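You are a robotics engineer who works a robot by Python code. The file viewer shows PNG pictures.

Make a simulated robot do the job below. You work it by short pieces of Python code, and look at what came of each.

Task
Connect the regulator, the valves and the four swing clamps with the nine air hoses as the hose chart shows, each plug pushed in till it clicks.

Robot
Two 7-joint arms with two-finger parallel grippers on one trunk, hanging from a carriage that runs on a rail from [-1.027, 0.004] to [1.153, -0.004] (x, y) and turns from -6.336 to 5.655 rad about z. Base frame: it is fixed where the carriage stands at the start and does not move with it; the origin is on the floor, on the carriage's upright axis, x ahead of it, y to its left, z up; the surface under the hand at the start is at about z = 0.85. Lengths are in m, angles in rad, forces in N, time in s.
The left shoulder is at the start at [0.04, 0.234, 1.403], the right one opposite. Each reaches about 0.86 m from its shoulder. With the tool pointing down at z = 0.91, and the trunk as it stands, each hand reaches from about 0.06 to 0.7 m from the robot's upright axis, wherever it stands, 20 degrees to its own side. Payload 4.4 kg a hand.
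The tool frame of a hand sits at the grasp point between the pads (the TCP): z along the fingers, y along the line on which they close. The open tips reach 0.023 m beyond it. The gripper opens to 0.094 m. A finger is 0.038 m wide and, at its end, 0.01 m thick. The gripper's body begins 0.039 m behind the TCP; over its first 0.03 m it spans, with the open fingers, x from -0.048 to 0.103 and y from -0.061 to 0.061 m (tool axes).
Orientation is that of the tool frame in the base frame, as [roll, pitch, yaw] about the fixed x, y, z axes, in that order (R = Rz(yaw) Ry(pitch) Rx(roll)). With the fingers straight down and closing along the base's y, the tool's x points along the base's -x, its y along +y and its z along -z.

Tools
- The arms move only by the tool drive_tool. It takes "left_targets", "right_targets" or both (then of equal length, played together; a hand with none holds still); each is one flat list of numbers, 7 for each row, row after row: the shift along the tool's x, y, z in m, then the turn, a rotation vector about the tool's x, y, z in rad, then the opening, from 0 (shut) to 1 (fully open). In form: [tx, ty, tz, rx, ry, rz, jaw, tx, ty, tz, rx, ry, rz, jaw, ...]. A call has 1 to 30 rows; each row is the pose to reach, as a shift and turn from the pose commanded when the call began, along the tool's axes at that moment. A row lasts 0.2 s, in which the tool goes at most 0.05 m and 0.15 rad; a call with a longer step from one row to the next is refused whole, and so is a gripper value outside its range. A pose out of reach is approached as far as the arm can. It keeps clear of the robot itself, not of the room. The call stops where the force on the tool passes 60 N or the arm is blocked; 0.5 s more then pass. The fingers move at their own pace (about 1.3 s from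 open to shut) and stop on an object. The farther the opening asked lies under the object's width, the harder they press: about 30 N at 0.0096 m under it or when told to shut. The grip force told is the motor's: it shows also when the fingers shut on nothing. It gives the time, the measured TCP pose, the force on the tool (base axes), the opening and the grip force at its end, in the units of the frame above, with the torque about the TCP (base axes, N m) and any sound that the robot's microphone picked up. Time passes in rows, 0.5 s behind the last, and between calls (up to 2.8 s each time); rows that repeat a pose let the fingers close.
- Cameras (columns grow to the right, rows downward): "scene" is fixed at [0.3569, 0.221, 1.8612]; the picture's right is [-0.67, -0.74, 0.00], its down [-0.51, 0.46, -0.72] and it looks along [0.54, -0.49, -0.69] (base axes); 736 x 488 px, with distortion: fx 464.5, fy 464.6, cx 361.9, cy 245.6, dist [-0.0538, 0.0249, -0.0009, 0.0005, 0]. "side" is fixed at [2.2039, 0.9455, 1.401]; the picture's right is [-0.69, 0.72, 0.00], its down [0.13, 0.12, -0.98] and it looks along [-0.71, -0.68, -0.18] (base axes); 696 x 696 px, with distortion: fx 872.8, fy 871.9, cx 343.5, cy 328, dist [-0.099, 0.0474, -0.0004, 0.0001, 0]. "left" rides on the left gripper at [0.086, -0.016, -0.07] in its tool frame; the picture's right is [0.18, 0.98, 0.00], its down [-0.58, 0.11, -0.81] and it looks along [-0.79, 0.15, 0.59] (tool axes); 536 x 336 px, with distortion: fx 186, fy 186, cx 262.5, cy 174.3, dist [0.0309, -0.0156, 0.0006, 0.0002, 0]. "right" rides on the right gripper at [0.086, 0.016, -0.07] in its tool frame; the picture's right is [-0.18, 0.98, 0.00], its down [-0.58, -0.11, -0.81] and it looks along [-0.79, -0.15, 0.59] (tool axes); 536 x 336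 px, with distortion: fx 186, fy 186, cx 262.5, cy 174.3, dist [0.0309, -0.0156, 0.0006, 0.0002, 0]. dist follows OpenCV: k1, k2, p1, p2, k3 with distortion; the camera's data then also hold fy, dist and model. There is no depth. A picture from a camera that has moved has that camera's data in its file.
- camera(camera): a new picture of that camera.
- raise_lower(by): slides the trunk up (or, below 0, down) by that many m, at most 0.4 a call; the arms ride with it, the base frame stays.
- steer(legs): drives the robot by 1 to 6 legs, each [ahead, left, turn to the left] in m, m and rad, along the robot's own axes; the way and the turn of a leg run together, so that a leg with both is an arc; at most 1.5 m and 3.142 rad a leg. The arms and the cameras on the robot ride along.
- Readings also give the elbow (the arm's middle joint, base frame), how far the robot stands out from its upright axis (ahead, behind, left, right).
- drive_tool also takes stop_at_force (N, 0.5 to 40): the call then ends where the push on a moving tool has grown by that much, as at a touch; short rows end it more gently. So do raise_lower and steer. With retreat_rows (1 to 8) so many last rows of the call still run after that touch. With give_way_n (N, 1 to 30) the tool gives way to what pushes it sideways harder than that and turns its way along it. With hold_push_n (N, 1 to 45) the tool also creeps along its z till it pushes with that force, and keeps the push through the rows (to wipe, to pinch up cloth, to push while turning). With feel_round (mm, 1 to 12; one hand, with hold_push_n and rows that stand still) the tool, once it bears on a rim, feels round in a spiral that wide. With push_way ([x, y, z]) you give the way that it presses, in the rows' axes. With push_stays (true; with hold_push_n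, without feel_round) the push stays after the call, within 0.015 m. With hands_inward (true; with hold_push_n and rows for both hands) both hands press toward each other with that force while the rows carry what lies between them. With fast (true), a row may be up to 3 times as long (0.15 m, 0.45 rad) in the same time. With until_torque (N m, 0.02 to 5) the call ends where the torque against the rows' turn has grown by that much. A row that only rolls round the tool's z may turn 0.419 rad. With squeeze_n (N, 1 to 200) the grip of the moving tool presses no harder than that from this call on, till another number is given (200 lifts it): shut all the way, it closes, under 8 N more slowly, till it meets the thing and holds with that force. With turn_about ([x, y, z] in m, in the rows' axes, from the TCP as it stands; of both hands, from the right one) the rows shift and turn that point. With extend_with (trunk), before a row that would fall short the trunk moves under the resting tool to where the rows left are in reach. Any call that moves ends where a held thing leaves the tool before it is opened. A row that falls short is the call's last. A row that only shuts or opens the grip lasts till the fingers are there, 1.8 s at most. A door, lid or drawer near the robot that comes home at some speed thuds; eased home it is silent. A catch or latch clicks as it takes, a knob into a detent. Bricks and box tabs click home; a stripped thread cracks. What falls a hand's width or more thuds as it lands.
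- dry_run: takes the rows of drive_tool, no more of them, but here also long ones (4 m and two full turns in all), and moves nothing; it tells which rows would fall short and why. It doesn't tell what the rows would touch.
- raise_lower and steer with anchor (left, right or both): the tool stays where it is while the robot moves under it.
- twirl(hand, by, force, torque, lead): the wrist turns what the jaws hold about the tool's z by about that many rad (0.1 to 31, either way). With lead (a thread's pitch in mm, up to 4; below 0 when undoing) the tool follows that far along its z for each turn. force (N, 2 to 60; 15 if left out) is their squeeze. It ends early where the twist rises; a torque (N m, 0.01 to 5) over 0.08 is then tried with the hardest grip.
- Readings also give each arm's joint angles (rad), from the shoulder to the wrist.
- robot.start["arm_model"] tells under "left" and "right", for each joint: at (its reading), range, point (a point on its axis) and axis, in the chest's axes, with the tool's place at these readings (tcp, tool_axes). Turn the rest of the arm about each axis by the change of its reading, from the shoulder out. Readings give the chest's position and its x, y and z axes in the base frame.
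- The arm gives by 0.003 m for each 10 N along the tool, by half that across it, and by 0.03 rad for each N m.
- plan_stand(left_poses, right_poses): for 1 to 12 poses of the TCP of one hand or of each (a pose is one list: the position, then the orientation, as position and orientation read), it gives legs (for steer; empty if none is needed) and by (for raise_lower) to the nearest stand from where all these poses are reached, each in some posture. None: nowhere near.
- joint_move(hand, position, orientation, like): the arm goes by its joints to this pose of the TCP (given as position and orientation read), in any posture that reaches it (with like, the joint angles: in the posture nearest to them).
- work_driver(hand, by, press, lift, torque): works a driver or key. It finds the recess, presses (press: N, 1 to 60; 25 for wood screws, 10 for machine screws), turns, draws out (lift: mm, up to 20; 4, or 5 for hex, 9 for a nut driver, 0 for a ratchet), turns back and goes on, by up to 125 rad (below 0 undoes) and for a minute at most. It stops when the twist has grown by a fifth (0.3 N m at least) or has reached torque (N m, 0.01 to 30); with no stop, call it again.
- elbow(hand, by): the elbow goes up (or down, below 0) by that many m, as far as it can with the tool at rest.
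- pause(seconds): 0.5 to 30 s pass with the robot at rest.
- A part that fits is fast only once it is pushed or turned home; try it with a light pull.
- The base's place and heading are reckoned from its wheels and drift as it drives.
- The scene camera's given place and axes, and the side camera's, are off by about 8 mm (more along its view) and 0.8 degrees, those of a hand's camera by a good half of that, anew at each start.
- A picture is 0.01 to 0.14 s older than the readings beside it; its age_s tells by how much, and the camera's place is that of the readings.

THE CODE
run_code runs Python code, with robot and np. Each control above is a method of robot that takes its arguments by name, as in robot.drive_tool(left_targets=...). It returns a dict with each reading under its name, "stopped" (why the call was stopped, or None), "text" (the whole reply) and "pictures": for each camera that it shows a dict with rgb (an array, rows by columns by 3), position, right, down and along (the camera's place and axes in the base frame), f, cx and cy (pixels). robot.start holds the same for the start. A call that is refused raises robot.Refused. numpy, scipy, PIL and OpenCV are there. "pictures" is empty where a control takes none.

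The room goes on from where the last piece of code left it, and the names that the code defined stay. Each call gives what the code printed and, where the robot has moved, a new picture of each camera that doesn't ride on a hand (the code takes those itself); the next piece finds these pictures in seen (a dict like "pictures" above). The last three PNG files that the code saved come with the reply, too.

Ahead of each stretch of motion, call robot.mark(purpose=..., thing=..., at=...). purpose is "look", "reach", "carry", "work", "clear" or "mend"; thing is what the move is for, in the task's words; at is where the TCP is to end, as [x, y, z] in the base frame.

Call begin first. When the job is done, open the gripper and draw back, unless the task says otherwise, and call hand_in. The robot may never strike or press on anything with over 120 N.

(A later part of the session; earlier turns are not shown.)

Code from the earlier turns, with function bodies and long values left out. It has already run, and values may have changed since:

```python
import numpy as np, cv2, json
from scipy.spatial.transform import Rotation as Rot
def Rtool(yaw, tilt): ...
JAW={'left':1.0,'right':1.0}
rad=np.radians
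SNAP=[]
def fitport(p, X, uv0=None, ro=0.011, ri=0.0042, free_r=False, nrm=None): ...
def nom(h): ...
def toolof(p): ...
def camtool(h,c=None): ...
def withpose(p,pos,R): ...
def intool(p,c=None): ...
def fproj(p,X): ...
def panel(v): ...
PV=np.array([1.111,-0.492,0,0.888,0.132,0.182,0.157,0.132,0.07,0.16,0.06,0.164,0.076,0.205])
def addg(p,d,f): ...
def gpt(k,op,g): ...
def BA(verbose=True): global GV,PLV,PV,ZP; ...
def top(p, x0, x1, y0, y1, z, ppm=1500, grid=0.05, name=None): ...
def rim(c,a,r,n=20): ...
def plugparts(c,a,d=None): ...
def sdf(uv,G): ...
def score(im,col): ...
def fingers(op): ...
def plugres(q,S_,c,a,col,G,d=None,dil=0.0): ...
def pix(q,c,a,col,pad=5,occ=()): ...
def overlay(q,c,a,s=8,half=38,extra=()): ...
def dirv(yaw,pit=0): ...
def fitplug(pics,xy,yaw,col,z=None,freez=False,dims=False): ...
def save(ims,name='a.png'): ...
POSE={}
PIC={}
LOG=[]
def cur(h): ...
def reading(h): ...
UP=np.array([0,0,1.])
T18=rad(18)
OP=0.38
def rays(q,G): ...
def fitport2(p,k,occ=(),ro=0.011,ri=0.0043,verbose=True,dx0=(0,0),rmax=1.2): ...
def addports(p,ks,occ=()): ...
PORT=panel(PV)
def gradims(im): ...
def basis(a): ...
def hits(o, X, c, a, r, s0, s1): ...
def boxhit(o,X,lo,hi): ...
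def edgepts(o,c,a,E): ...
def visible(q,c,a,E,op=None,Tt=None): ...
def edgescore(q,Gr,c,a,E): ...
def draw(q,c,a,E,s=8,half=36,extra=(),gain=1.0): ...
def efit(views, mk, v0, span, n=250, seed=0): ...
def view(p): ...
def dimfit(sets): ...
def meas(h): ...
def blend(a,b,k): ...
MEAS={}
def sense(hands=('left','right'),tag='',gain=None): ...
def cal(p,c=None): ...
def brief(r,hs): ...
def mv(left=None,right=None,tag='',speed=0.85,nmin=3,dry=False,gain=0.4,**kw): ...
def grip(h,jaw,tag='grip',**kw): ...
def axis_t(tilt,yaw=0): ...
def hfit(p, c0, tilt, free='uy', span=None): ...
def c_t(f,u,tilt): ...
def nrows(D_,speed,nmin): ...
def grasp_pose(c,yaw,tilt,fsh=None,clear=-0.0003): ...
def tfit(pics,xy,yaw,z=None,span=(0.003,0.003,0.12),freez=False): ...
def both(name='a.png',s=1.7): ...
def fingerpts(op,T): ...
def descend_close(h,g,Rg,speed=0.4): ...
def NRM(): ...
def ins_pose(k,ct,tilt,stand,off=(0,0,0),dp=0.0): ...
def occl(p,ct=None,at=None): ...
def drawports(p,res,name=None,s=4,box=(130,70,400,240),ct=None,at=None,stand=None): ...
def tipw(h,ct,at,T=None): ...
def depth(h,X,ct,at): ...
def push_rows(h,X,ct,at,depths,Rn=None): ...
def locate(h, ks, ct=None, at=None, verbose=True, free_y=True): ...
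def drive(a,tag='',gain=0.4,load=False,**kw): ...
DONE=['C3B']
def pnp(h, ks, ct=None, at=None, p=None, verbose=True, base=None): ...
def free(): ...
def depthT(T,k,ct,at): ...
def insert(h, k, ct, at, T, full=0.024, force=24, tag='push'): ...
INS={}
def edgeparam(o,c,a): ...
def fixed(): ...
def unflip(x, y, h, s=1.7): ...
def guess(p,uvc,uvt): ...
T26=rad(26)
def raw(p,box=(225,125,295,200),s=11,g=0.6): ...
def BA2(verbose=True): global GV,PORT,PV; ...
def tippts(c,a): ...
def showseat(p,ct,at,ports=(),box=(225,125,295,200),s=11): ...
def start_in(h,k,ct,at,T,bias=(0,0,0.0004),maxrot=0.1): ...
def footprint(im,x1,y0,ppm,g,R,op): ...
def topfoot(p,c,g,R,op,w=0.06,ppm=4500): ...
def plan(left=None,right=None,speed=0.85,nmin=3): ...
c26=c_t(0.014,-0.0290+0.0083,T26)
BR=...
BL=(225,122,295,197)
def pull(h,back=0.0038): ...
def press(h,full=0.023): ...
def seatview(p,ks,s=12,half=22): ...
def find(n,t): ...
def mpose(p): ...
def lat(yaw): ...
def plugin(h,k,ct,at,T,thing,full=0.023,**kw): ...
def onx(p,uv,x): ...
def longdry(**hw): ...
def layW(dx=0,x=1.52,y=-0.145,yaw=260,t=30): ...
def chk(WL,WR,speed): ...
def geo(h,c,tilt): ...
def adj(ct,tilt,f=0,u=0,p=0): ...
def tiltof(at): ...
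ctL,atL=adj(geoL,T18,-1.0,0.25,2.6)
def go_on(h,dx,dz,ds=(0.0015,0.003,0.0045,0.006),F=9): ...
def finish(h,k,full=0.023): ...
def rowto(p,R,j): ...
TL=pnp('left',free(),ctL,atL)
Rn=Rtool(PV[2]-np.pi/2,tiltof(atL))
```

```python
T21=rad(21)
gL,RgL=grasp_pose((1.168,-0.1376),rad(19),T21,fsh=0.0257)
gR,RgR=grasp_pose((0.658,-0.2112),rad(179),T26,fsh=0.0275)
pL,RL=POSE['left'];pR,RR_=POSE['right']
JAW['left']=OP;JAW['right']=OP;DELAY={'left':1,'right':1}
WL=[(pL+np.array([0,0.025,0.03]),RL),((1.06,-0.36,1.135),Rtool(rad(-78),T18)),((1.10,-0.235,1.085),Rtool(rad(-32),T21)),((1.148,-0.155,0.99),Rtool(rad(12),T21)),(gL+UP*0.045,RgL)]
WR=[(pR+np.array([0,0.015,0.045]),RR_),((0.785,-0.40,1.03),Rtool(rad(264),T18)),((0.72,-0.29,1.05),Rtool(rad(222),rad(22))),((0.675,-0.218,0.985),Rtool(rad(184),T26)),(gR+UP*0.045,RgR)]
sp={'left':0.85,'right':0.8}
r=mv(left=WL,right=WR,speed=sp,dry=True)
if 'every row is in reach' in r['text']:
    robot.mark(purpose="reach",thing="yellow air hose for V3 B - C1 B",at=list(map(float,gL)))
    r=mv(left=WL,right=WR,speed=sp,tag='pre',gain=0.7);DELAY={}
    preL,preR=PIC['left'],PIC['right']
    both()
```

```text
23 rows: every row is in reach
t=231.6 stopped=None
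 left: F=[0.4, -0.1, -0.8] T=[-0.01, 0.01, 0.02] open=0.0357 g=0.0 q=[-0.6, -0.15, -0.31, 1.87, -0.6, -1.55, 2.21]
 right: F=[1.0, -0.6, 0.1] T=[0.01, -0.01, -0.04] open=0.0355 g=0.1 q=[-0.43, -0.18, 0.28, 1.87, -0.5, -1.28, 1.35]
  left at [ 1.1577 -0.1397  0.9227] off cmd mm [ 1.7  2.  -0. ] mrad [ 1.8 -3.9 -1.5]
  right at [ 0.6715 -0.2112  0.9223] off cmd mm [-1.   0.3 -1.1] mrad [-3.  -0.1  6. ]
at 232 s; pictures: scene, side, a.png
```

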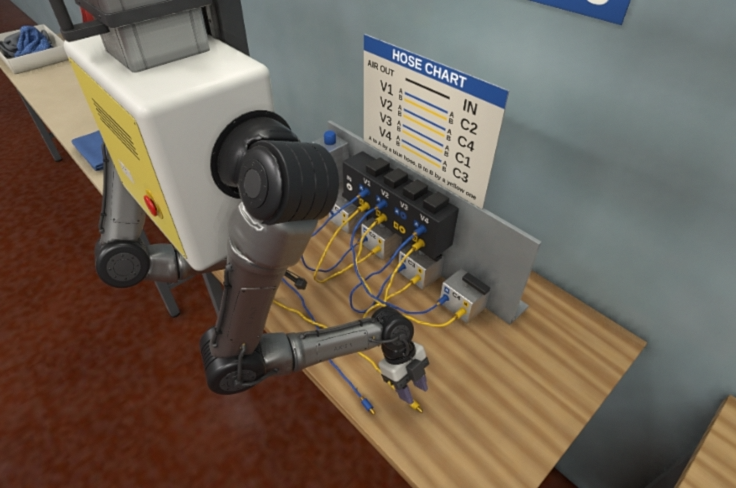

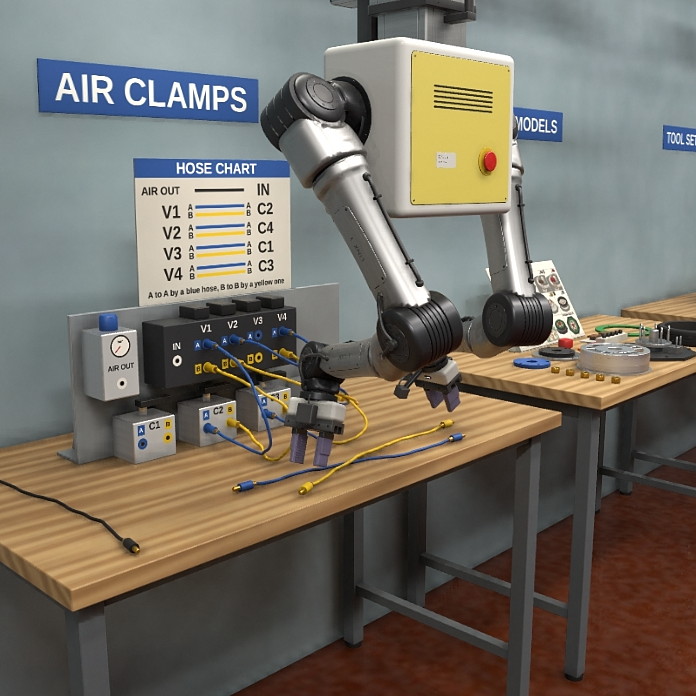

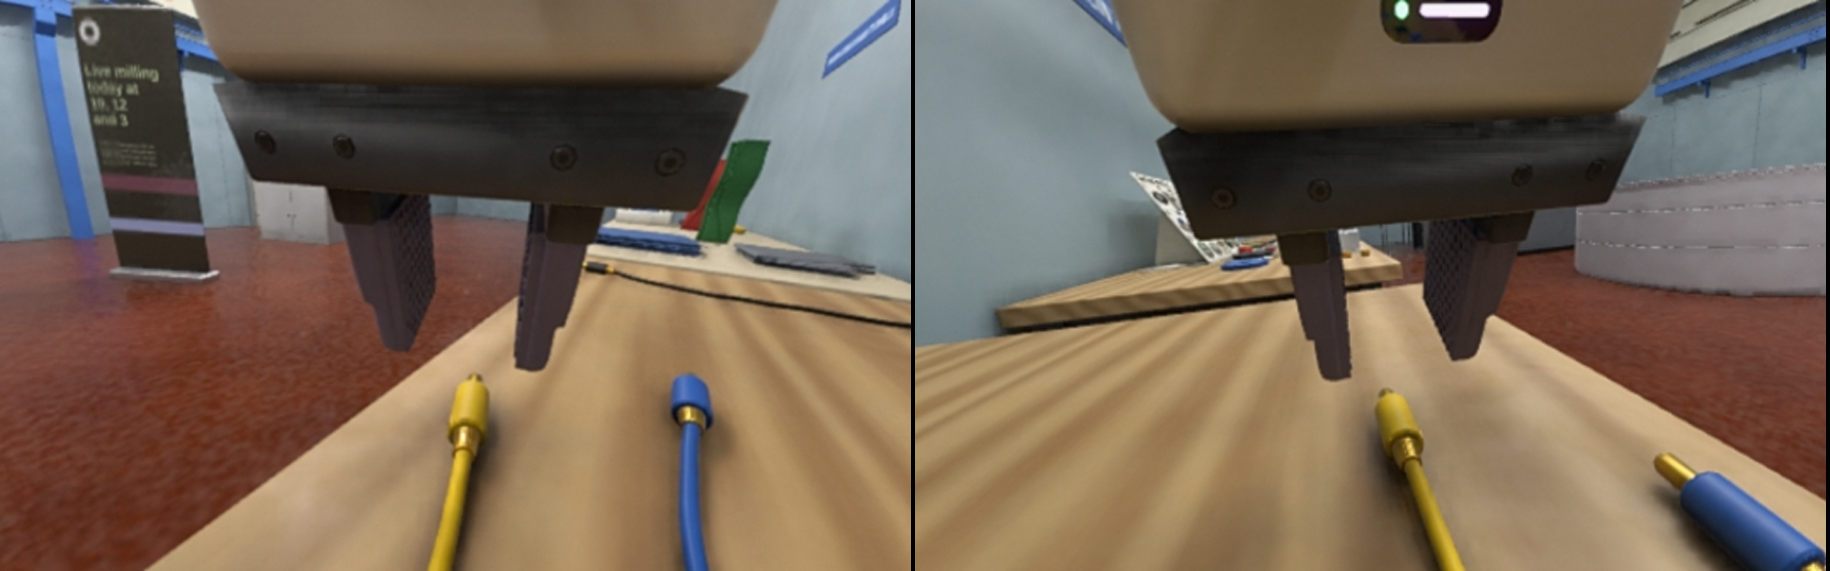

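```python
cL,yL,iL=tfit([preL],(1.168,-0.1376),rad(19),span=(0.005,0.005,0.2))
cR,yR,iR=tfit([preR],(0.658,-0.2112),rad(179),span=(0.005,0.005,0.2))
gL,RgL=grasp_pose(cL,yL,T21,fsh=0.026);gR,RgR=grasp_pose(cR,yR,T26,fsh=0.0278)
save([iL[0],iR[0]],'b.png');print(gL,gR)
```

```text
plug [ 1.168  -0.1397  0.8577] yaw 23.0 score 0.651
plug [ 0.6604 -0.2115  0.8577] yaw 178.9 score 0.665
[ 1.156  -0.1448  0.8777] [ 0.6752 -0.2118  0.8784]
at 232 s; pictures: b.png
```

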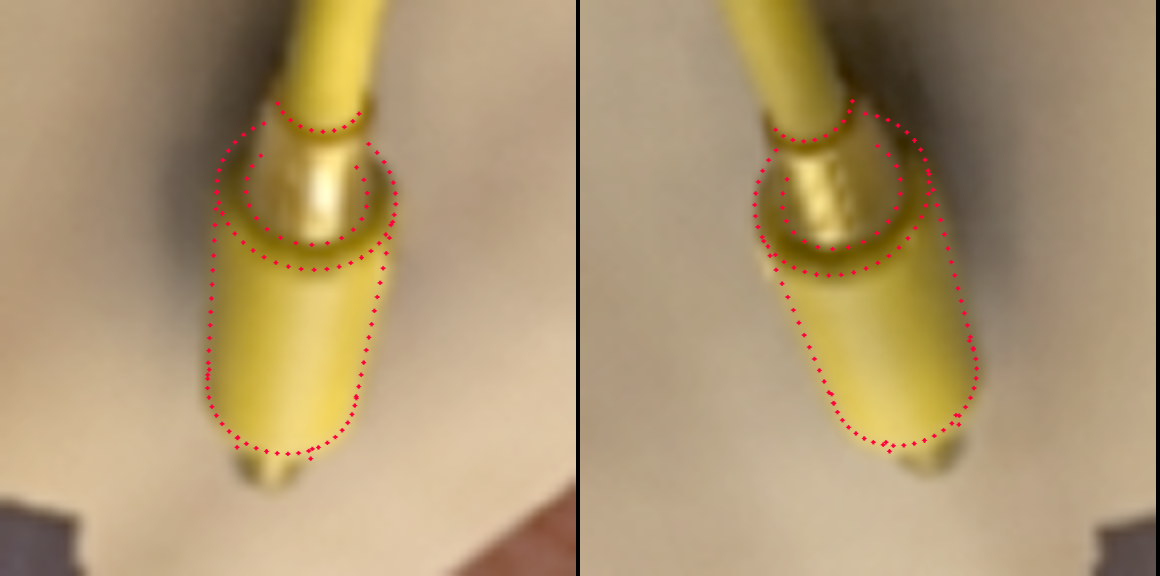

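```python
gL,RgL=grasp_pose(cL,yL,T21,fsh=0.0257,clear=-0.0005);gR,RgR=grasp_pose(cR,yR,T26,fsh=0.0274,clear=-0.0005)
robot.mark(purpose="reach",thing="yellow air hose for V3 B - C1 B",at=list(map(float,gL)))
CLOSE={'left','right'}
r=mv(left=[(gL,RgL)],right=[(gR,RgR)],speed=0.4,tag='grip',gain=0.4);CLOSE=set()
gripL,gripR=PIC['left'],PIC['right']
geoL,geoR=geo('left',cL,T21),geo('right',cR,T26);print(geoL,geoR,c26)
hL=hfit(gripL,geoL,T21,'up',span=dict(u=0.001,p=0.04));hR=hfit(gripR,geoR,T26,'up',span=dict(u=0.001,p=0.04))
save([showseat(gripL,geoL,axis_t(T21),box=BL,s=6),showseat(gripL,hL[0],hL[1],box=BL,s=6),showseat(gripR,geoR,axis_t(T26),box=BR,s=6),showseat(gripR,hR[0],hR[1],box=BR,s=6)],'b.png')
```

```text
t=233.4 stopped=None
 left: F=[0.6, -0.4, 0.7] T=[0.0, 0.05, -0.03] open=0.0145 g=30.3 q=[-0.53, -0.12, -0.31, 1.71, -0.54, -1.49, 2.35]
 right: F=[-0.1, 0.7, 0.4] T=[0.01, 0.01, -0.03] open=0.0146 g=30.2 q=[-0.4, -0.17, 0.27, 1.71, -0.52, -1.18, 1.43]
  left at [ 1.155  -0.145   0.8783] off cmd mm [-1.3 -0.3  0.8] mrad [-3.4  1.2  3.7]
  right at [ 0.6751 -0.2103  0.8784] off cmd mm [0.3 1.5 0.2] mrad [-4.2  2.   0.6]
[-0.0052 -0.0008  0.0235] [-0.004  -0.0001  0.0249] [-0.0035  0.      0.0247]
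 in hand {'u': -0.67, 'p': -0.97} score 0.576
 in hand {'u': -0.52, 'p': -0.35} score 0.576
at 233 s; pictures: scene, side, b.png
```

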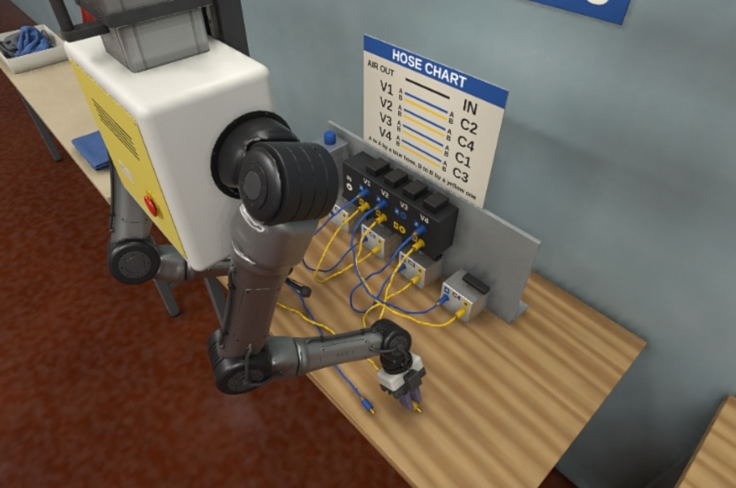

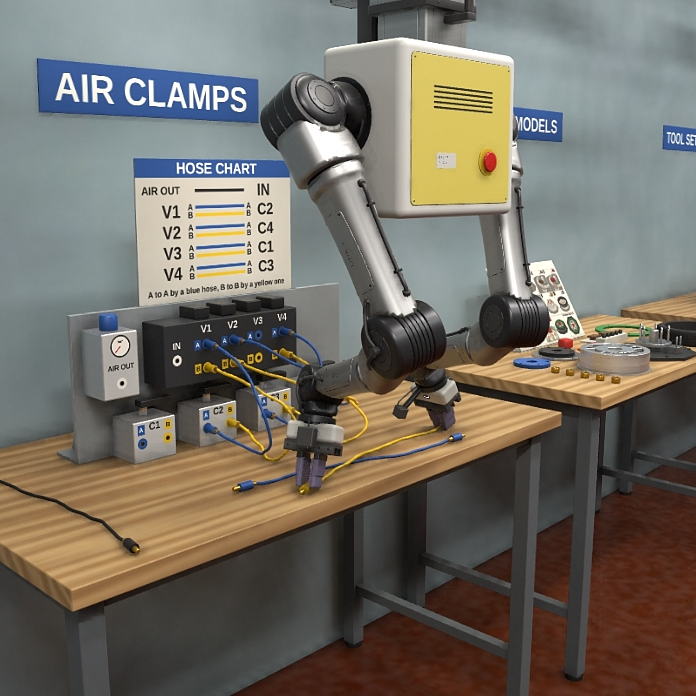

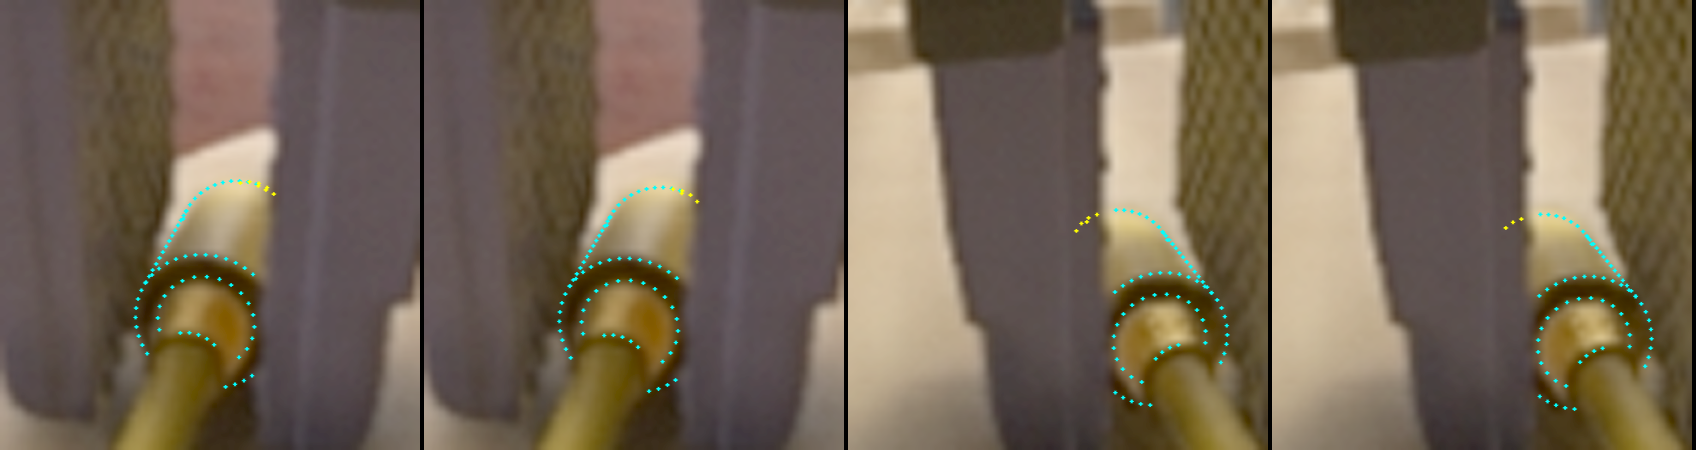

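```python
ctL,atL=adj(geoL,T21,0,-0.45,-0.4);ctR,atR=adj(geoR,T26,0,-0.45,-0.2)
sL=ins_pose('C1B',ctL,tiltof(atL),0.016);sR=ins_pose('V3B',ctR,tiltof(atR),0.016)
pL,RL=POSE['left'];pR,RR_=POSE['right']
WL=[(pL+np.array([-0.004,-0.004,0.05]),RL),((1.195,-0.225,1.05),Rtool(rad(-15),T21)),((1.235,-0.33,1.09),Rtool(rad(-65),T21)),((1.225,-0.412,1.01),Rtool(rad(-89),T21)),(sL[0]+np.array([0,0.004,0.025]),sL[1]),sL]
WR=[(pR+np.array([0.015,0,0.055]),RR_),((0.775,-0.245,1.075),Rtool(rad(202),T26)),((0.89,-0.325,1.145),Rtool(rad(245),T26)),((0.968,-0.405,1.125),Rtool(rad(268),T26)),(sR[0]+np.array([0,0.005,0.022]),sR[1]),sR]
sp={'left':0.87,'right':0.75}
chk(WL,WR,sp);r=mv(left=WL,right=WR,speed=sp,dry=True)
```

```text
([1.17, -0.14, 0.87], [0.66, -0.21, 0.87], 0.509)
([1.16, -0.15, 0.92], [0.67, -0.21, 0.91], 0.496)
([1.18, -0.17, 0.97], [0.7, -0.22, 0.96], 0.483)
([1.19, -0.2, 1.01], [0.73, -0.23, 1.02], 0.463)
([1.21, -0.23, 1.03], [0.77, -0.26, 1.06], 0.439)
([1.22, -0.26, 1.05], [0.81, -0.28, 1.09], 0.418)
([1.23, -0.29, 1.06], [0.84, -0.3, 1.11], 0.398)
([1.24, -0.33, 1.07], [0.88, -0.33, 1.12], 0.368)
([1.24, -0.37, 1.06], [0.92, -0.37, 1.12], 0.324)
([1.23, -0.42, 1.0], [0.96, -0.41, 1.11], 0.284)
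([1.22, -0.44, 0.95], [0.97, -0.43, 1.07], 0.275)
([1.22, -0.44, 0.91], [0.98, -0.44, 1.04], 0.276)
([1.22, -0.45, 0.89], [0.98, -0.45, 1.02], 0.277)
([1.22, -0.45, 0.89], [0.98, -0.45, 1.02], 0.277)
25 rows: every row is in reach
at 233 s; pictures: scene, side
```

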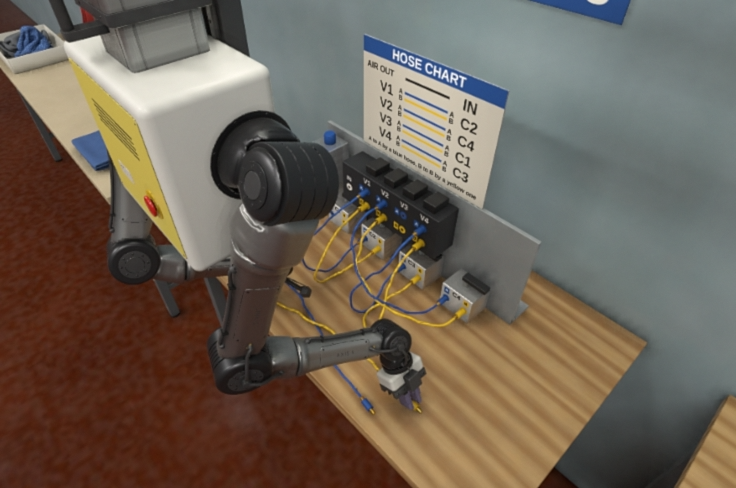

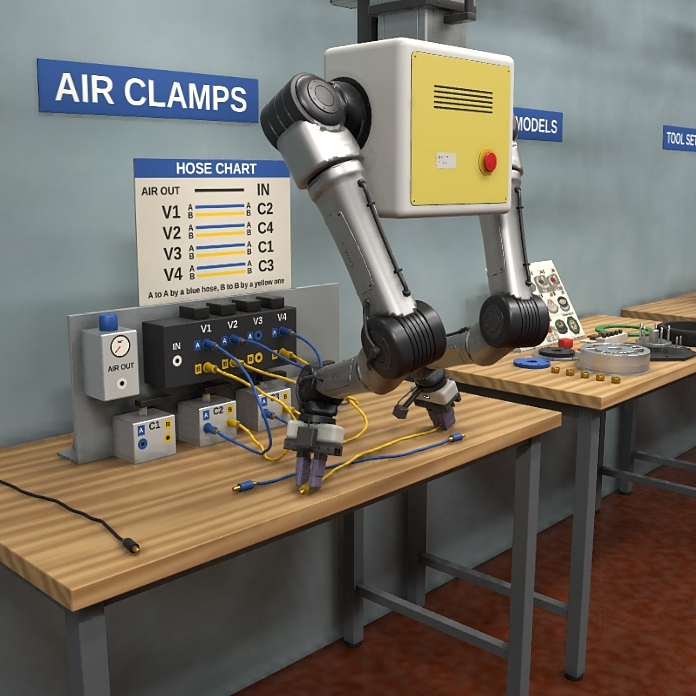

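```python
robot.mark(purpose="carry",thing="yellow air hose V3 B - C1 B",at=list(map(float,sR[0])))
r=mv(left=WL,right=WR,speed=sp,tag='carry',gain=0.7)
both()
TL=pnp('left',free(),ctL,atL);depthT(TL,'C1B',ctL,atL)
TR=pnp('right',free(),ctR,atR);depthT(TR,'V3B',ctR,atR)
save([showseat(PIC['left'],ctL,atL,['C1B'],box=BL,s=9),showseat(PIC['right'],ctR,atR,['V3B'],box=BR,s=9)],'b.png')
```

```text
t=238.9 stopped=None
 left: F=[0.0, -0.2, -0.2] T=[0.02, -0.01, 0.02] open=0.0144 g=29.8 q=[0.04, 0.33, -0.5, 1.53, 0.12, -1.08, 0.55]
 right: F=[0.3, -0.9, 0.0] T=[0.01, 0.01, 0.01] open=0.0146 g=30.0 q=[0.02, -0.09, -0.49, 1.78, -0.27, -1.43, 0.45]
  left at [ 1.2208 -0.4348  0.9083] off cmd mm [-0.2 -0.7 -0.6] mrad [2.6 5.6 4.8]
  right at [ 0.9753 -0.4351  1.0374] off cmd mm [-0.1 -3.1 -2.3] mrad [ 6.6  0.2 -4.9]
 pnp mm [-0.56 -0.09 -0.24] mrad [ 0.1  0.1 -0.2] | C1A:[-0. -0.] C1B:[-0.2 -0.2]
  tip depth mm -15.2 lateral x,z [-0.7 -0.9] axis off deg [ 0.3 -0.2]
 pnp mm [0. 0. 0.] mrad [0. 0. 0.] | 
  tip depth mm -13.0 lateral x,z [-0.3 -2.6] axis off deg [-0.3 -0.4]
at 239 s; pictures: scene, side, a.png, b.png
```

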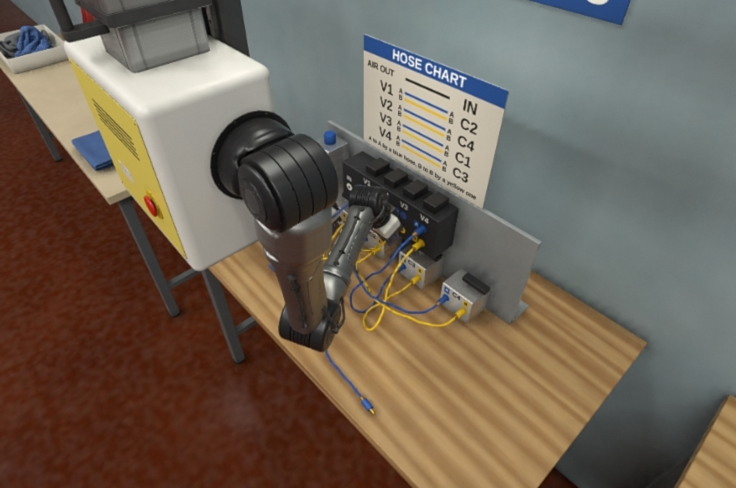

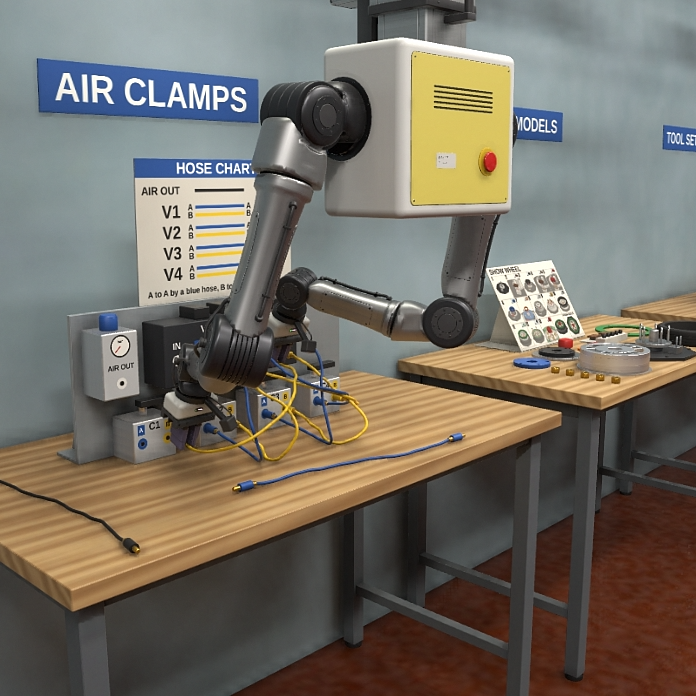

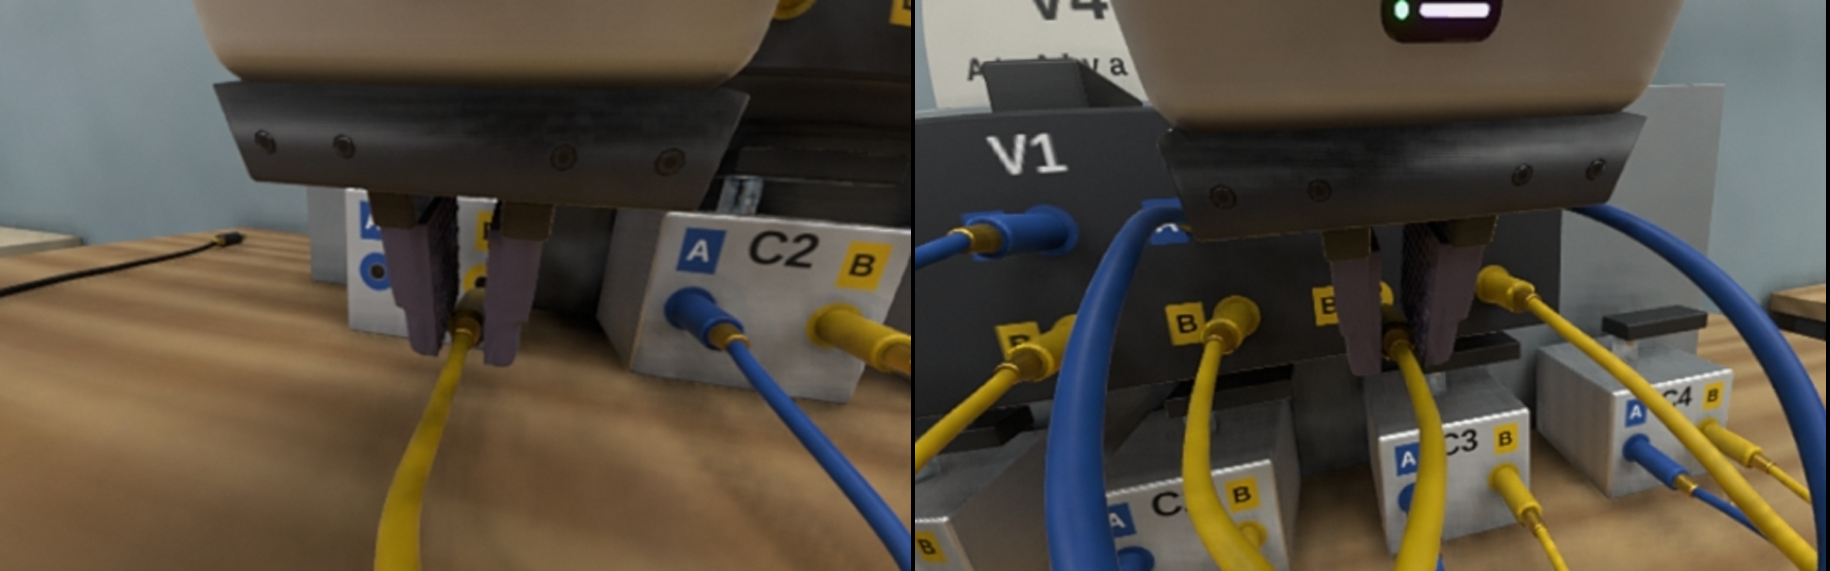

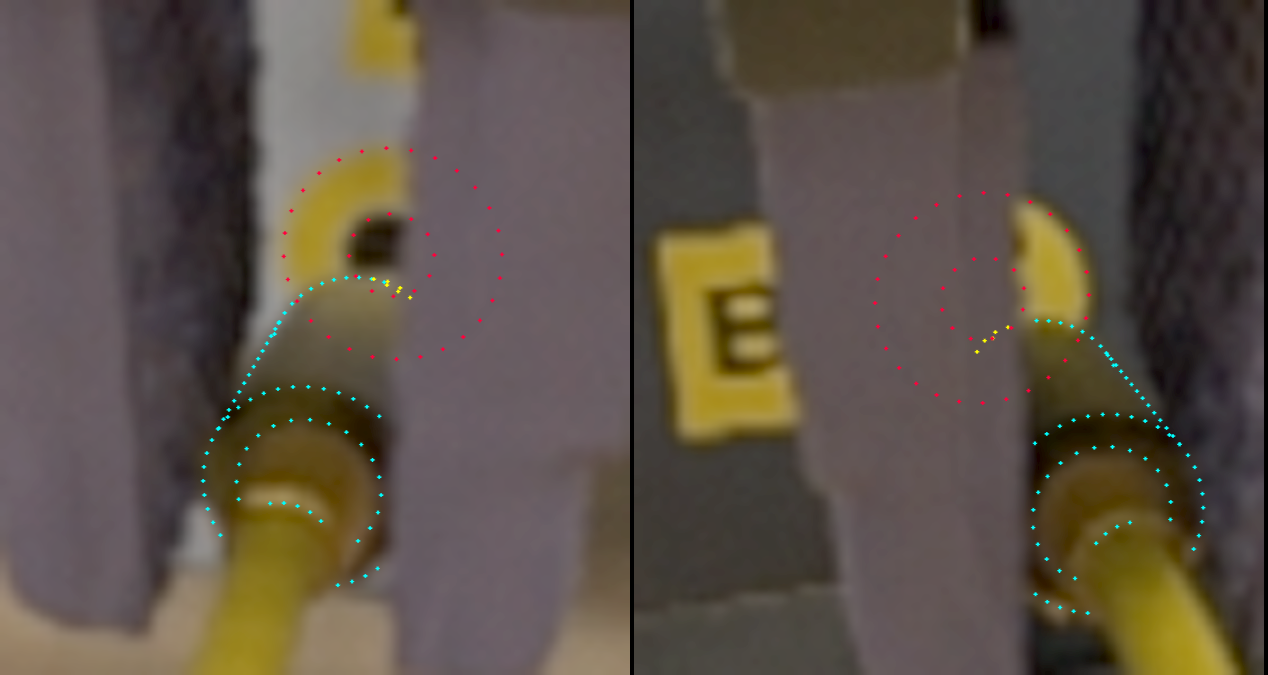

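```python
old={h:MEAS[h] for h in MEAS}
sense(tag='still')
for h in MEAS: print(h,np.round((MEAS[h][0]-old[h][0])*1e3,2),'vs aim',np.round((MEAS[h][0]-(sL if h=='left' else sR)[0])*1e3,2))
print([ (h,np.round(a*1e3,1).tolist()) for h,a,b in LOG[-14:]])
```

```text
left [-0.   -0.    0.01] vs aim [-0.25 -0.75 -0.57]
right [-0. -0.  0.] vs aim [-0.13 -3.14 -2.34]
[('left', [-0.8, 1.3, -1.7]), ('right', [0.4, 1.8, -1.6]), ('left', [0.0, 1.0, -0.3]), ('right', [-0.4, 1.3, -0.8]), ('left', [1.6, 0.9, -1.1]), ('right', [0.4, 2.3, 0.4]), ('left', [1.8, 0.2, -1.8]), ('right', [1.6, 0.1, -1.5]), ('left', [-1.4, 0.7, -0.9]), ('right', [2.1, -0.9, -1.0]), ('left', [0.9, 1.0, 0.6]), ('right', [1.4, 1.1, -1.2]), ('left', [0.9, 1.0, 0.6]), ('right', [1.4, 1.1, -1.2])]
at 239 s; pictures: none, as the robot has not moved
```

```python
TL=pnp('left',free(),ctL,atL)
ok=plugin('left','C1B',ctL,atL,TL,"yellow air hose plug into C1 B",bias=(0,0,0.0003))
both()
TR=pnp('right',free(),ctR,atR);depthT(TR,'V3B',ctR,atR)
save([showseat(PIC['left'],ctL,atL,['C1B'],box=BL,s=9),showseat(PIC['right'],ctR,atR,['V3B'],box=BR,s=9)],'b.png')
```

```text
pnp mm [-0.55 -0.08 -0.25] mrad [ 0.1  0.1 -0.2] | C1A:[-0.1 -0. ] C1B:[-0.2 -0.2]
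t=240.9 stopped=None
 left: F=[0.3, 4.7, 2.7] T=[0.01, 0.04, 0.01] open=0.0144 g=30.2 q=[0.08, 0.32, -0.51, 1.48, 0.14, -1.07, 0.52]
  left at [ 1.2218 -0.4518  0.9084] off cmd mm [ 0.7  3.2 -0.8] mrad [-1.2 -5.9 -4.7]
  tip depth mm 2.5 lateral x,z [-0.3  0.2] axis off deg [-0.3  0.1]
t=242.2 stopped=None
 left: F=[2.5, 22.0, 5.2] T=[0.38, -0.04, 0.07] open=0.0144 g=30.5 q=[0.12, 0.31, -0.51, 1.44, 0.16, -1.09, 0.51]
  left at [ 1.2213 -0.4587  0.9072] off cmd mm [ 0.3 14.3 -2.7] mrad [22.3 -8.9 -4.1]
  tip depth mm 8.4 lateral x,z [-0.1 -2.7] axis off deg [-0.2 -1.3]
NO SNAP
 pnp mm [0. 0. 0.] mrad [0. 0. 0.] | 
  tip depth mm -17.7 lateral x,z [-0.1 -3.6] axis off deg [-0.3 -0.7]
at 242 s; pictures: scene, side, a.png, b.png
```

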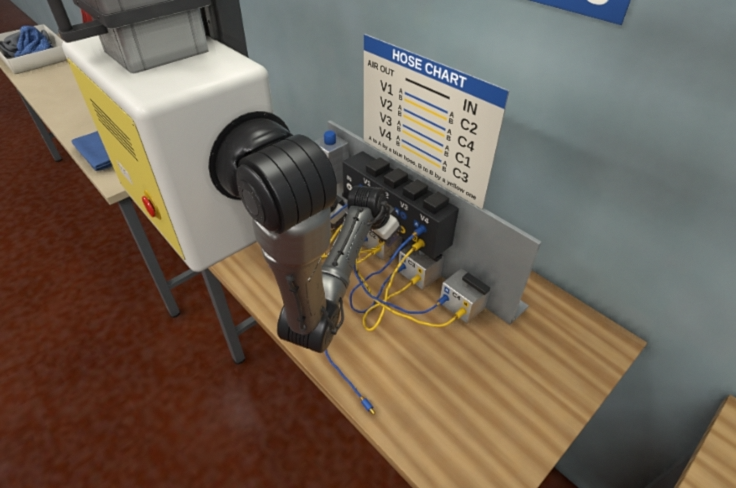

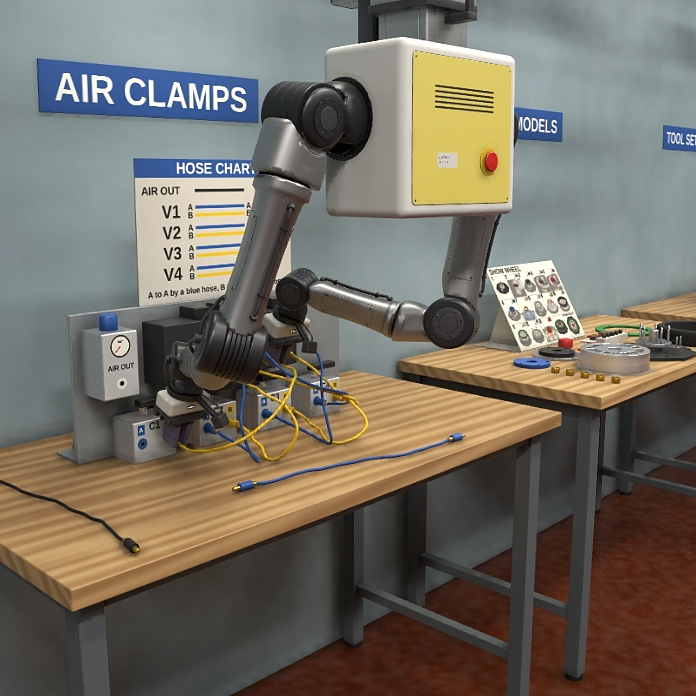

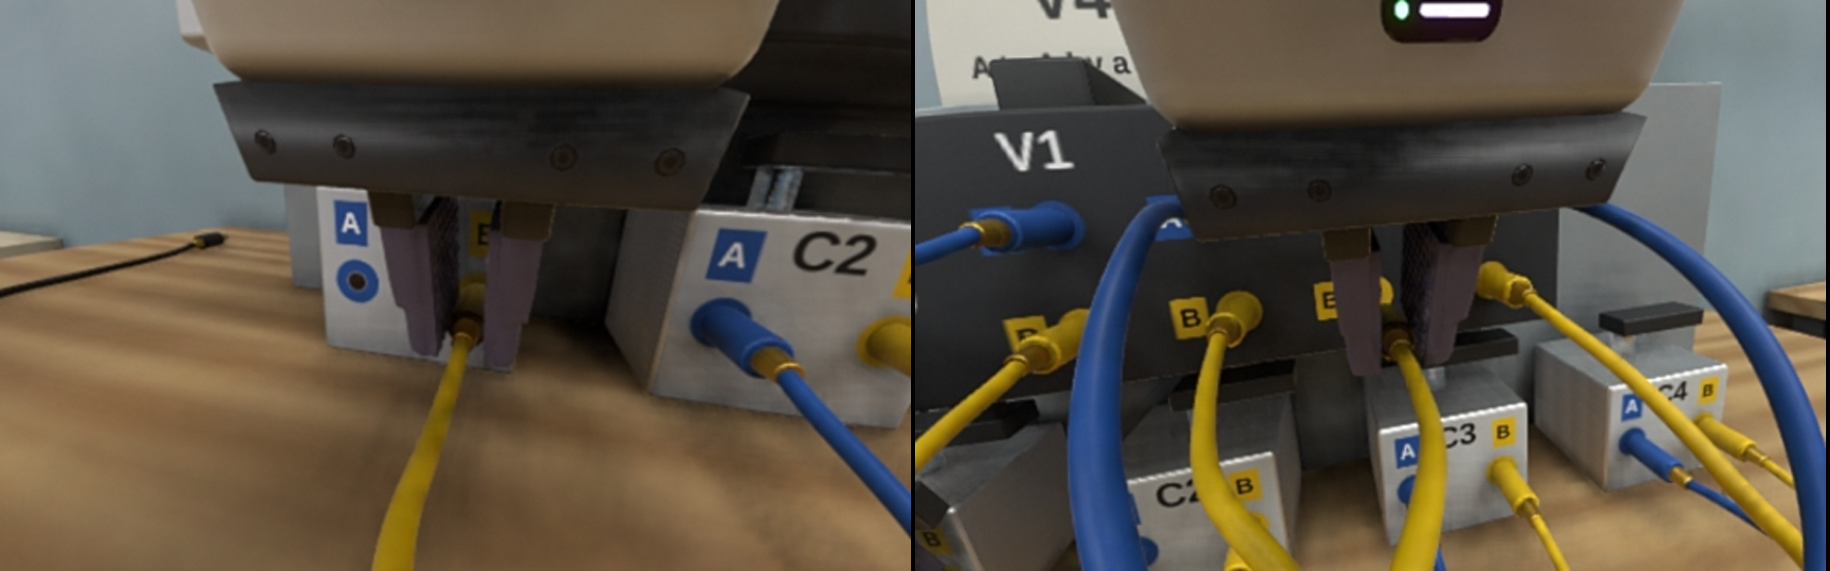

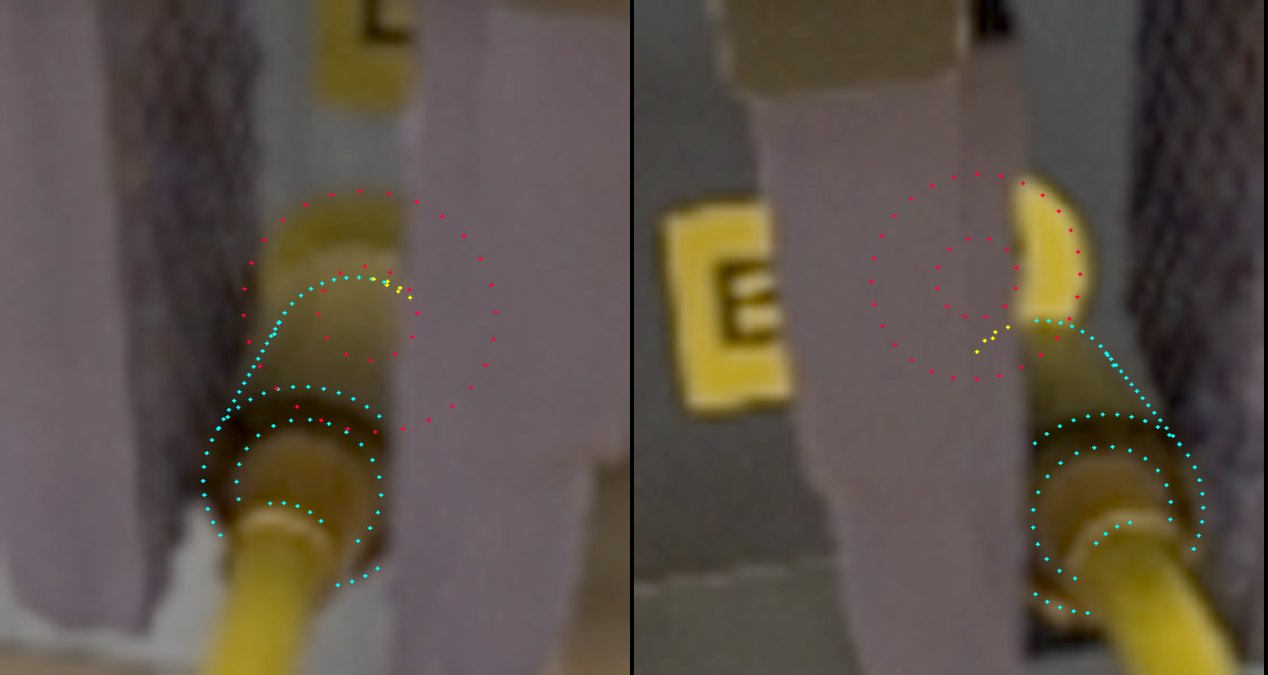

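```python
def press2(h,prof_,F=14):
    I=INS[h];p0,R0=POSE[h];tip=I['ct']+I['at']*0.027;rows=[]
    for d,z in prof_:
        p=PORT[I['k']]+NRM()*d*1e-3+UP*z*1e-3-I['Rn']@tip;rows+=list(R0.T@(p-p0))+list(Rot.from_matrix(R0.T@I['Rn']).as_rotvec())+[JAW[h]]
    r=drive({h+'_targets':[float(x) for x in rows]},'push',load=True,stop_at_force=F)
    I['dseat']=depthT(pnp(h,free(),I['ct'],I['at'],verbose=False),I['k'],I['ct'],I['at']);return r
robot.mark(purpose="work",thing="yellow air hose plug into C1 B",at=list(map(float,PORT['C1B']+np.array([0,0.027,0.02]))))
r=press2('left',[(19,2.2),(16,2.8),(19,3.2),(22,3.6),(25,4.0)])
if 'snap' in r['text']:
    r=pull('left');ok=r['left_mean force'][1]<-2.0 and r['d']>INS['left']['dseat']-0.001
    if ok: DONE.append('C1B')
    print('HOLDS' if ok else 'PULL NOT CONCLUSIVE')
both()
TR=pnp('right',free(),ctR,atR);depthT(TR,'V3B',ctR,atR)
save([showseat(PIC['left'],ctL,atL,['C1B'],box=BL,s=9),showseat(PIC['right'],ctR,atR,['V3B'],box=BR,s=9)],'b.png')
```

```text
t=243.5 stopped=None
 left: F=[1.5, 21.3, 1.2] T=[0.51, 0.03, 0.08] open=0.0144 g=30.4 q=[0.12, 0.31, -0.51, 1.44, 0.16, -1.1, 0.51]
 | heard: snap
  left at [ 1.2198 -0.4619  0.9091] off cmd mm [-1.2 13.1 -3.8] mrad [25.2 -8.9 -1.7]
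  tip depth mm 11.2 lateral x,z [-0.7 -0.6] axis off deg [-0.1 -1.4]
t=244.6 stopped=None
 left: F=[-0.3, -7.2, -2.5] T=[-0.05, -0.03, 0.02] open=0.0144 g=29.7 q=[0.1, 0.32, -0.52, 1.46, 0.14, -1.06, 0.54]
 | left_mean force: [-0.09, -7.32, -2.5]
 | right_mean force: [0.24, 0.8, 0.04]
  left at [ 1.2211 -0.4612  0.9091] off cmd mm [ 0.  -3.8  0.2] mrad [-10.6  -5.1  -3. ]
  tip depth mm 11.6 lateral x,z [-0.3  0.6] axis off deg [-0.2  0.6]
HOLDS
 pnp mm [0. 0. 0.] mrad [0. 0. 0.] | 
  tip depth mm -12.6 lateral x,z [-0.8 -1. ] axis off deg [-0.3 -0.4]
at 245 s; pictures: scene, side, a.png, b.png
```

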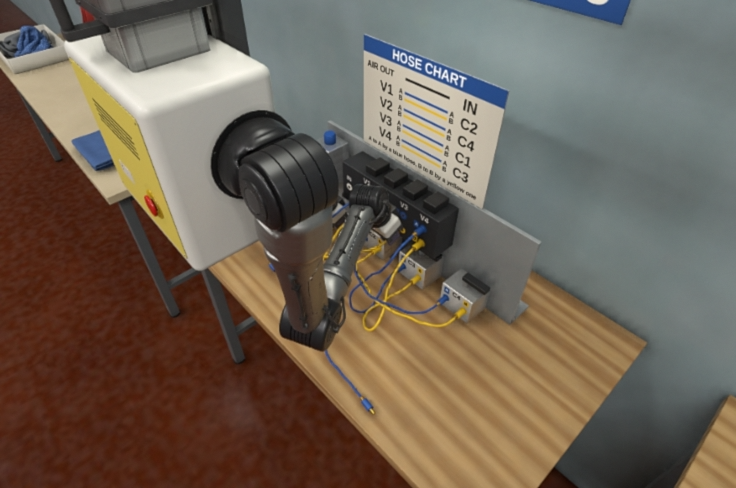

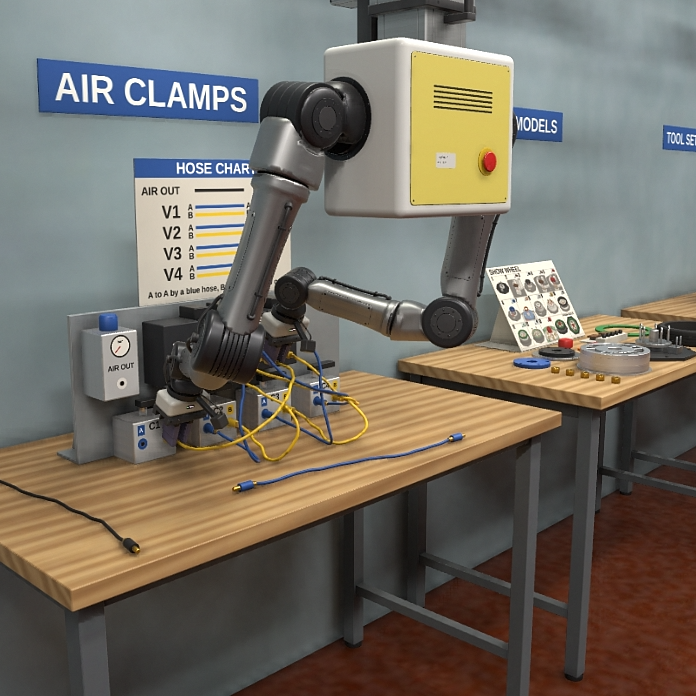

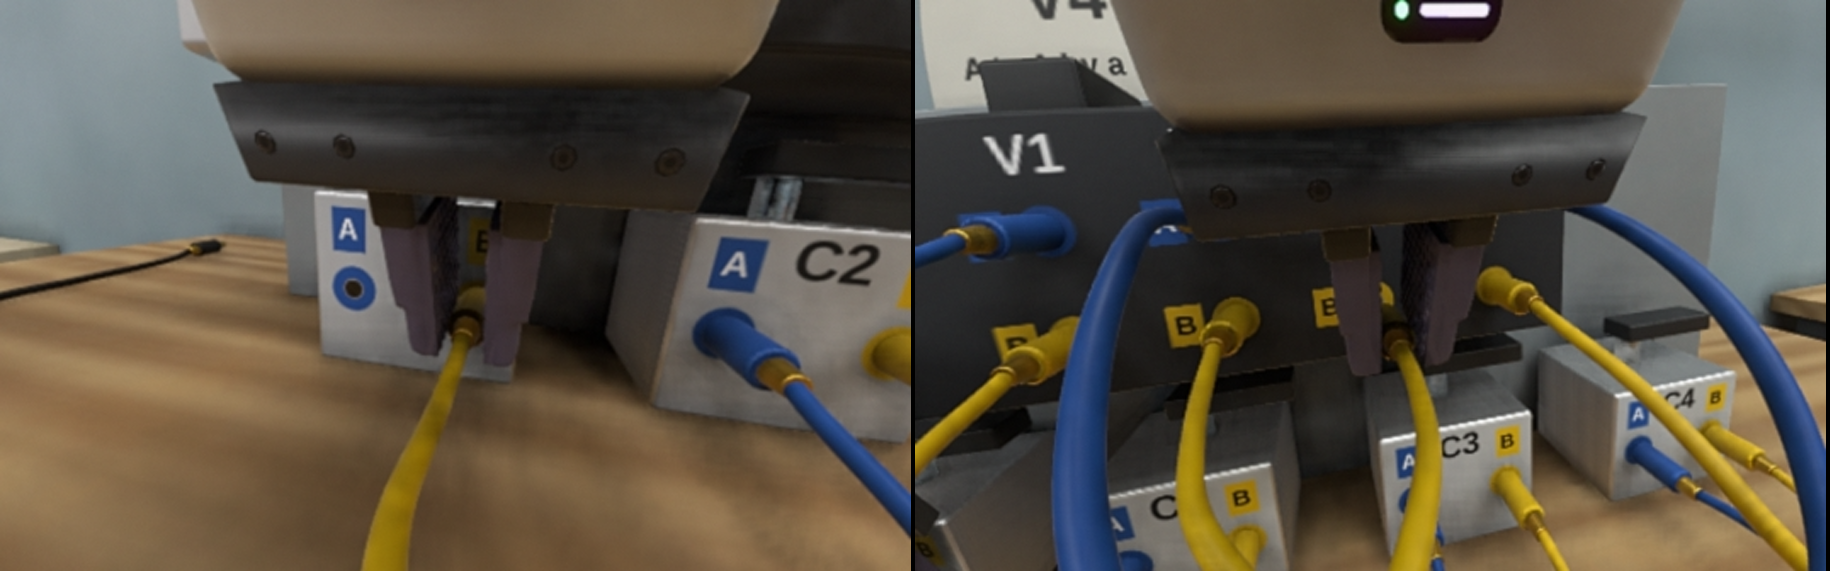

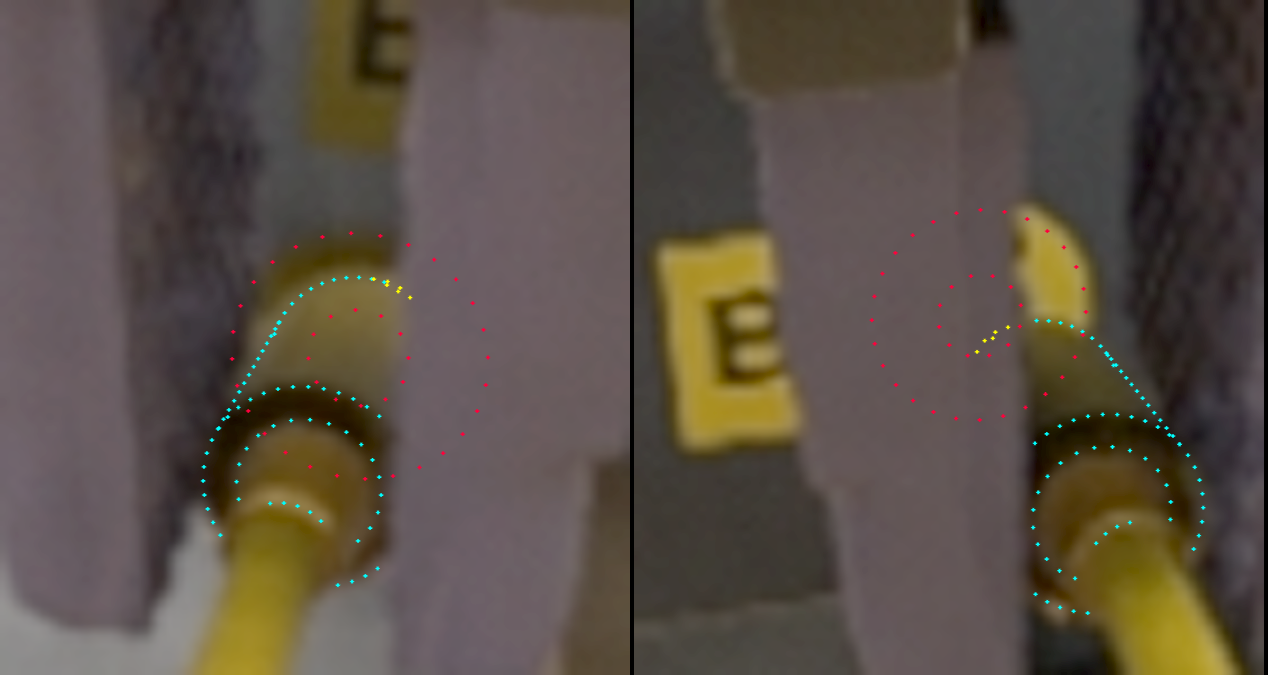

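```python
robot.mark(purpose="clear",thing="yellow air hose plug at C1 B",at=list(map(float,POSE['left'][0])))
r=grip('left',OP)
def ortho(p,k,w=(0.035,0.018),hh=0.018,ppm=10000):
    q=cal(p);n=NRM();ex=np.cross(UP,n);ex*=np.sign(ex[0])
    xs=np.arange(w[0],-w[1],-1/ppm);zs=np.arange(hh,-hh,-1/ppm);X,Z=np.meshgrid(xs,zs)
    W=PORT[k]+X.reshape(-1,1)*ex+Z.reshape(-1,1)*UP;uv=fproj(q,W).astype(np.float32)
    im=cv2.remap(p['rgb'],uv[:,0].reshape(X.shape),uv[:,1].reshape(X.shape),cv2.INTER_CUBIC)
    im=(255*(im/255.)**0.7).astype(np.uint8);c=(int(w[0]*ppm),int(hh*ppm))
    cv2.circle(im,c,int(0.011*ppm),(255,0,60),1,cv2.LINE_AA);cv2.circle(im,c,int(0.0043*ppm),(255,0,60),1,cv2.LINE_AA)
    for x in np.arange(0,w[0],0.005):
        for z in np.arange(-0.015,0.016,0.005): cv2.circle(im,(int(round(c[0]-x*ppm)),int(round(c[1]-z*ppm))),1,(0,255,255),-1)
    return im
ref=[s for s in SNAP if s['name']=='left' and s['tag']=='carry' and 186<s['t']<188][0]
TR=pnp('right',free(),ctR,atR);depthT(TR,'V3B',ctR,atR)
save([ortho(ref,'V3B'),ortho(PIC['right'],'V3B'),ortho(PIC['right'],'V2B')],'a.png')
```

```text
t=246.2 stopped=None
 left: F=[0.5, -0.9, -0.3] T=[0.04, 0.02, 0.03] open=0.0355 g=0.1 q=[0.1, 0.32, -0.52, 1.46, 0.14, -1.06, 0.54]
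 | left_mean force: [0.16, -0.12, 0.08]
 | right_mean force: [-0.04, 0.42, -0.1]
  left at [ 1.221  -0.4611  0.9091] off cmd mm [-0.1 -3.7  0.2] mrad [-10.1  -2.8  -2.9]
 pnp mm [0. 0. 0.] mrad [0. 0. 0.] | 
  tip depth mm -13.2 lateral x,z [-0.7 -2. ] axis off deg [-0.3 -0.5]
at 246 s; pictures: scene, side, a.png
```

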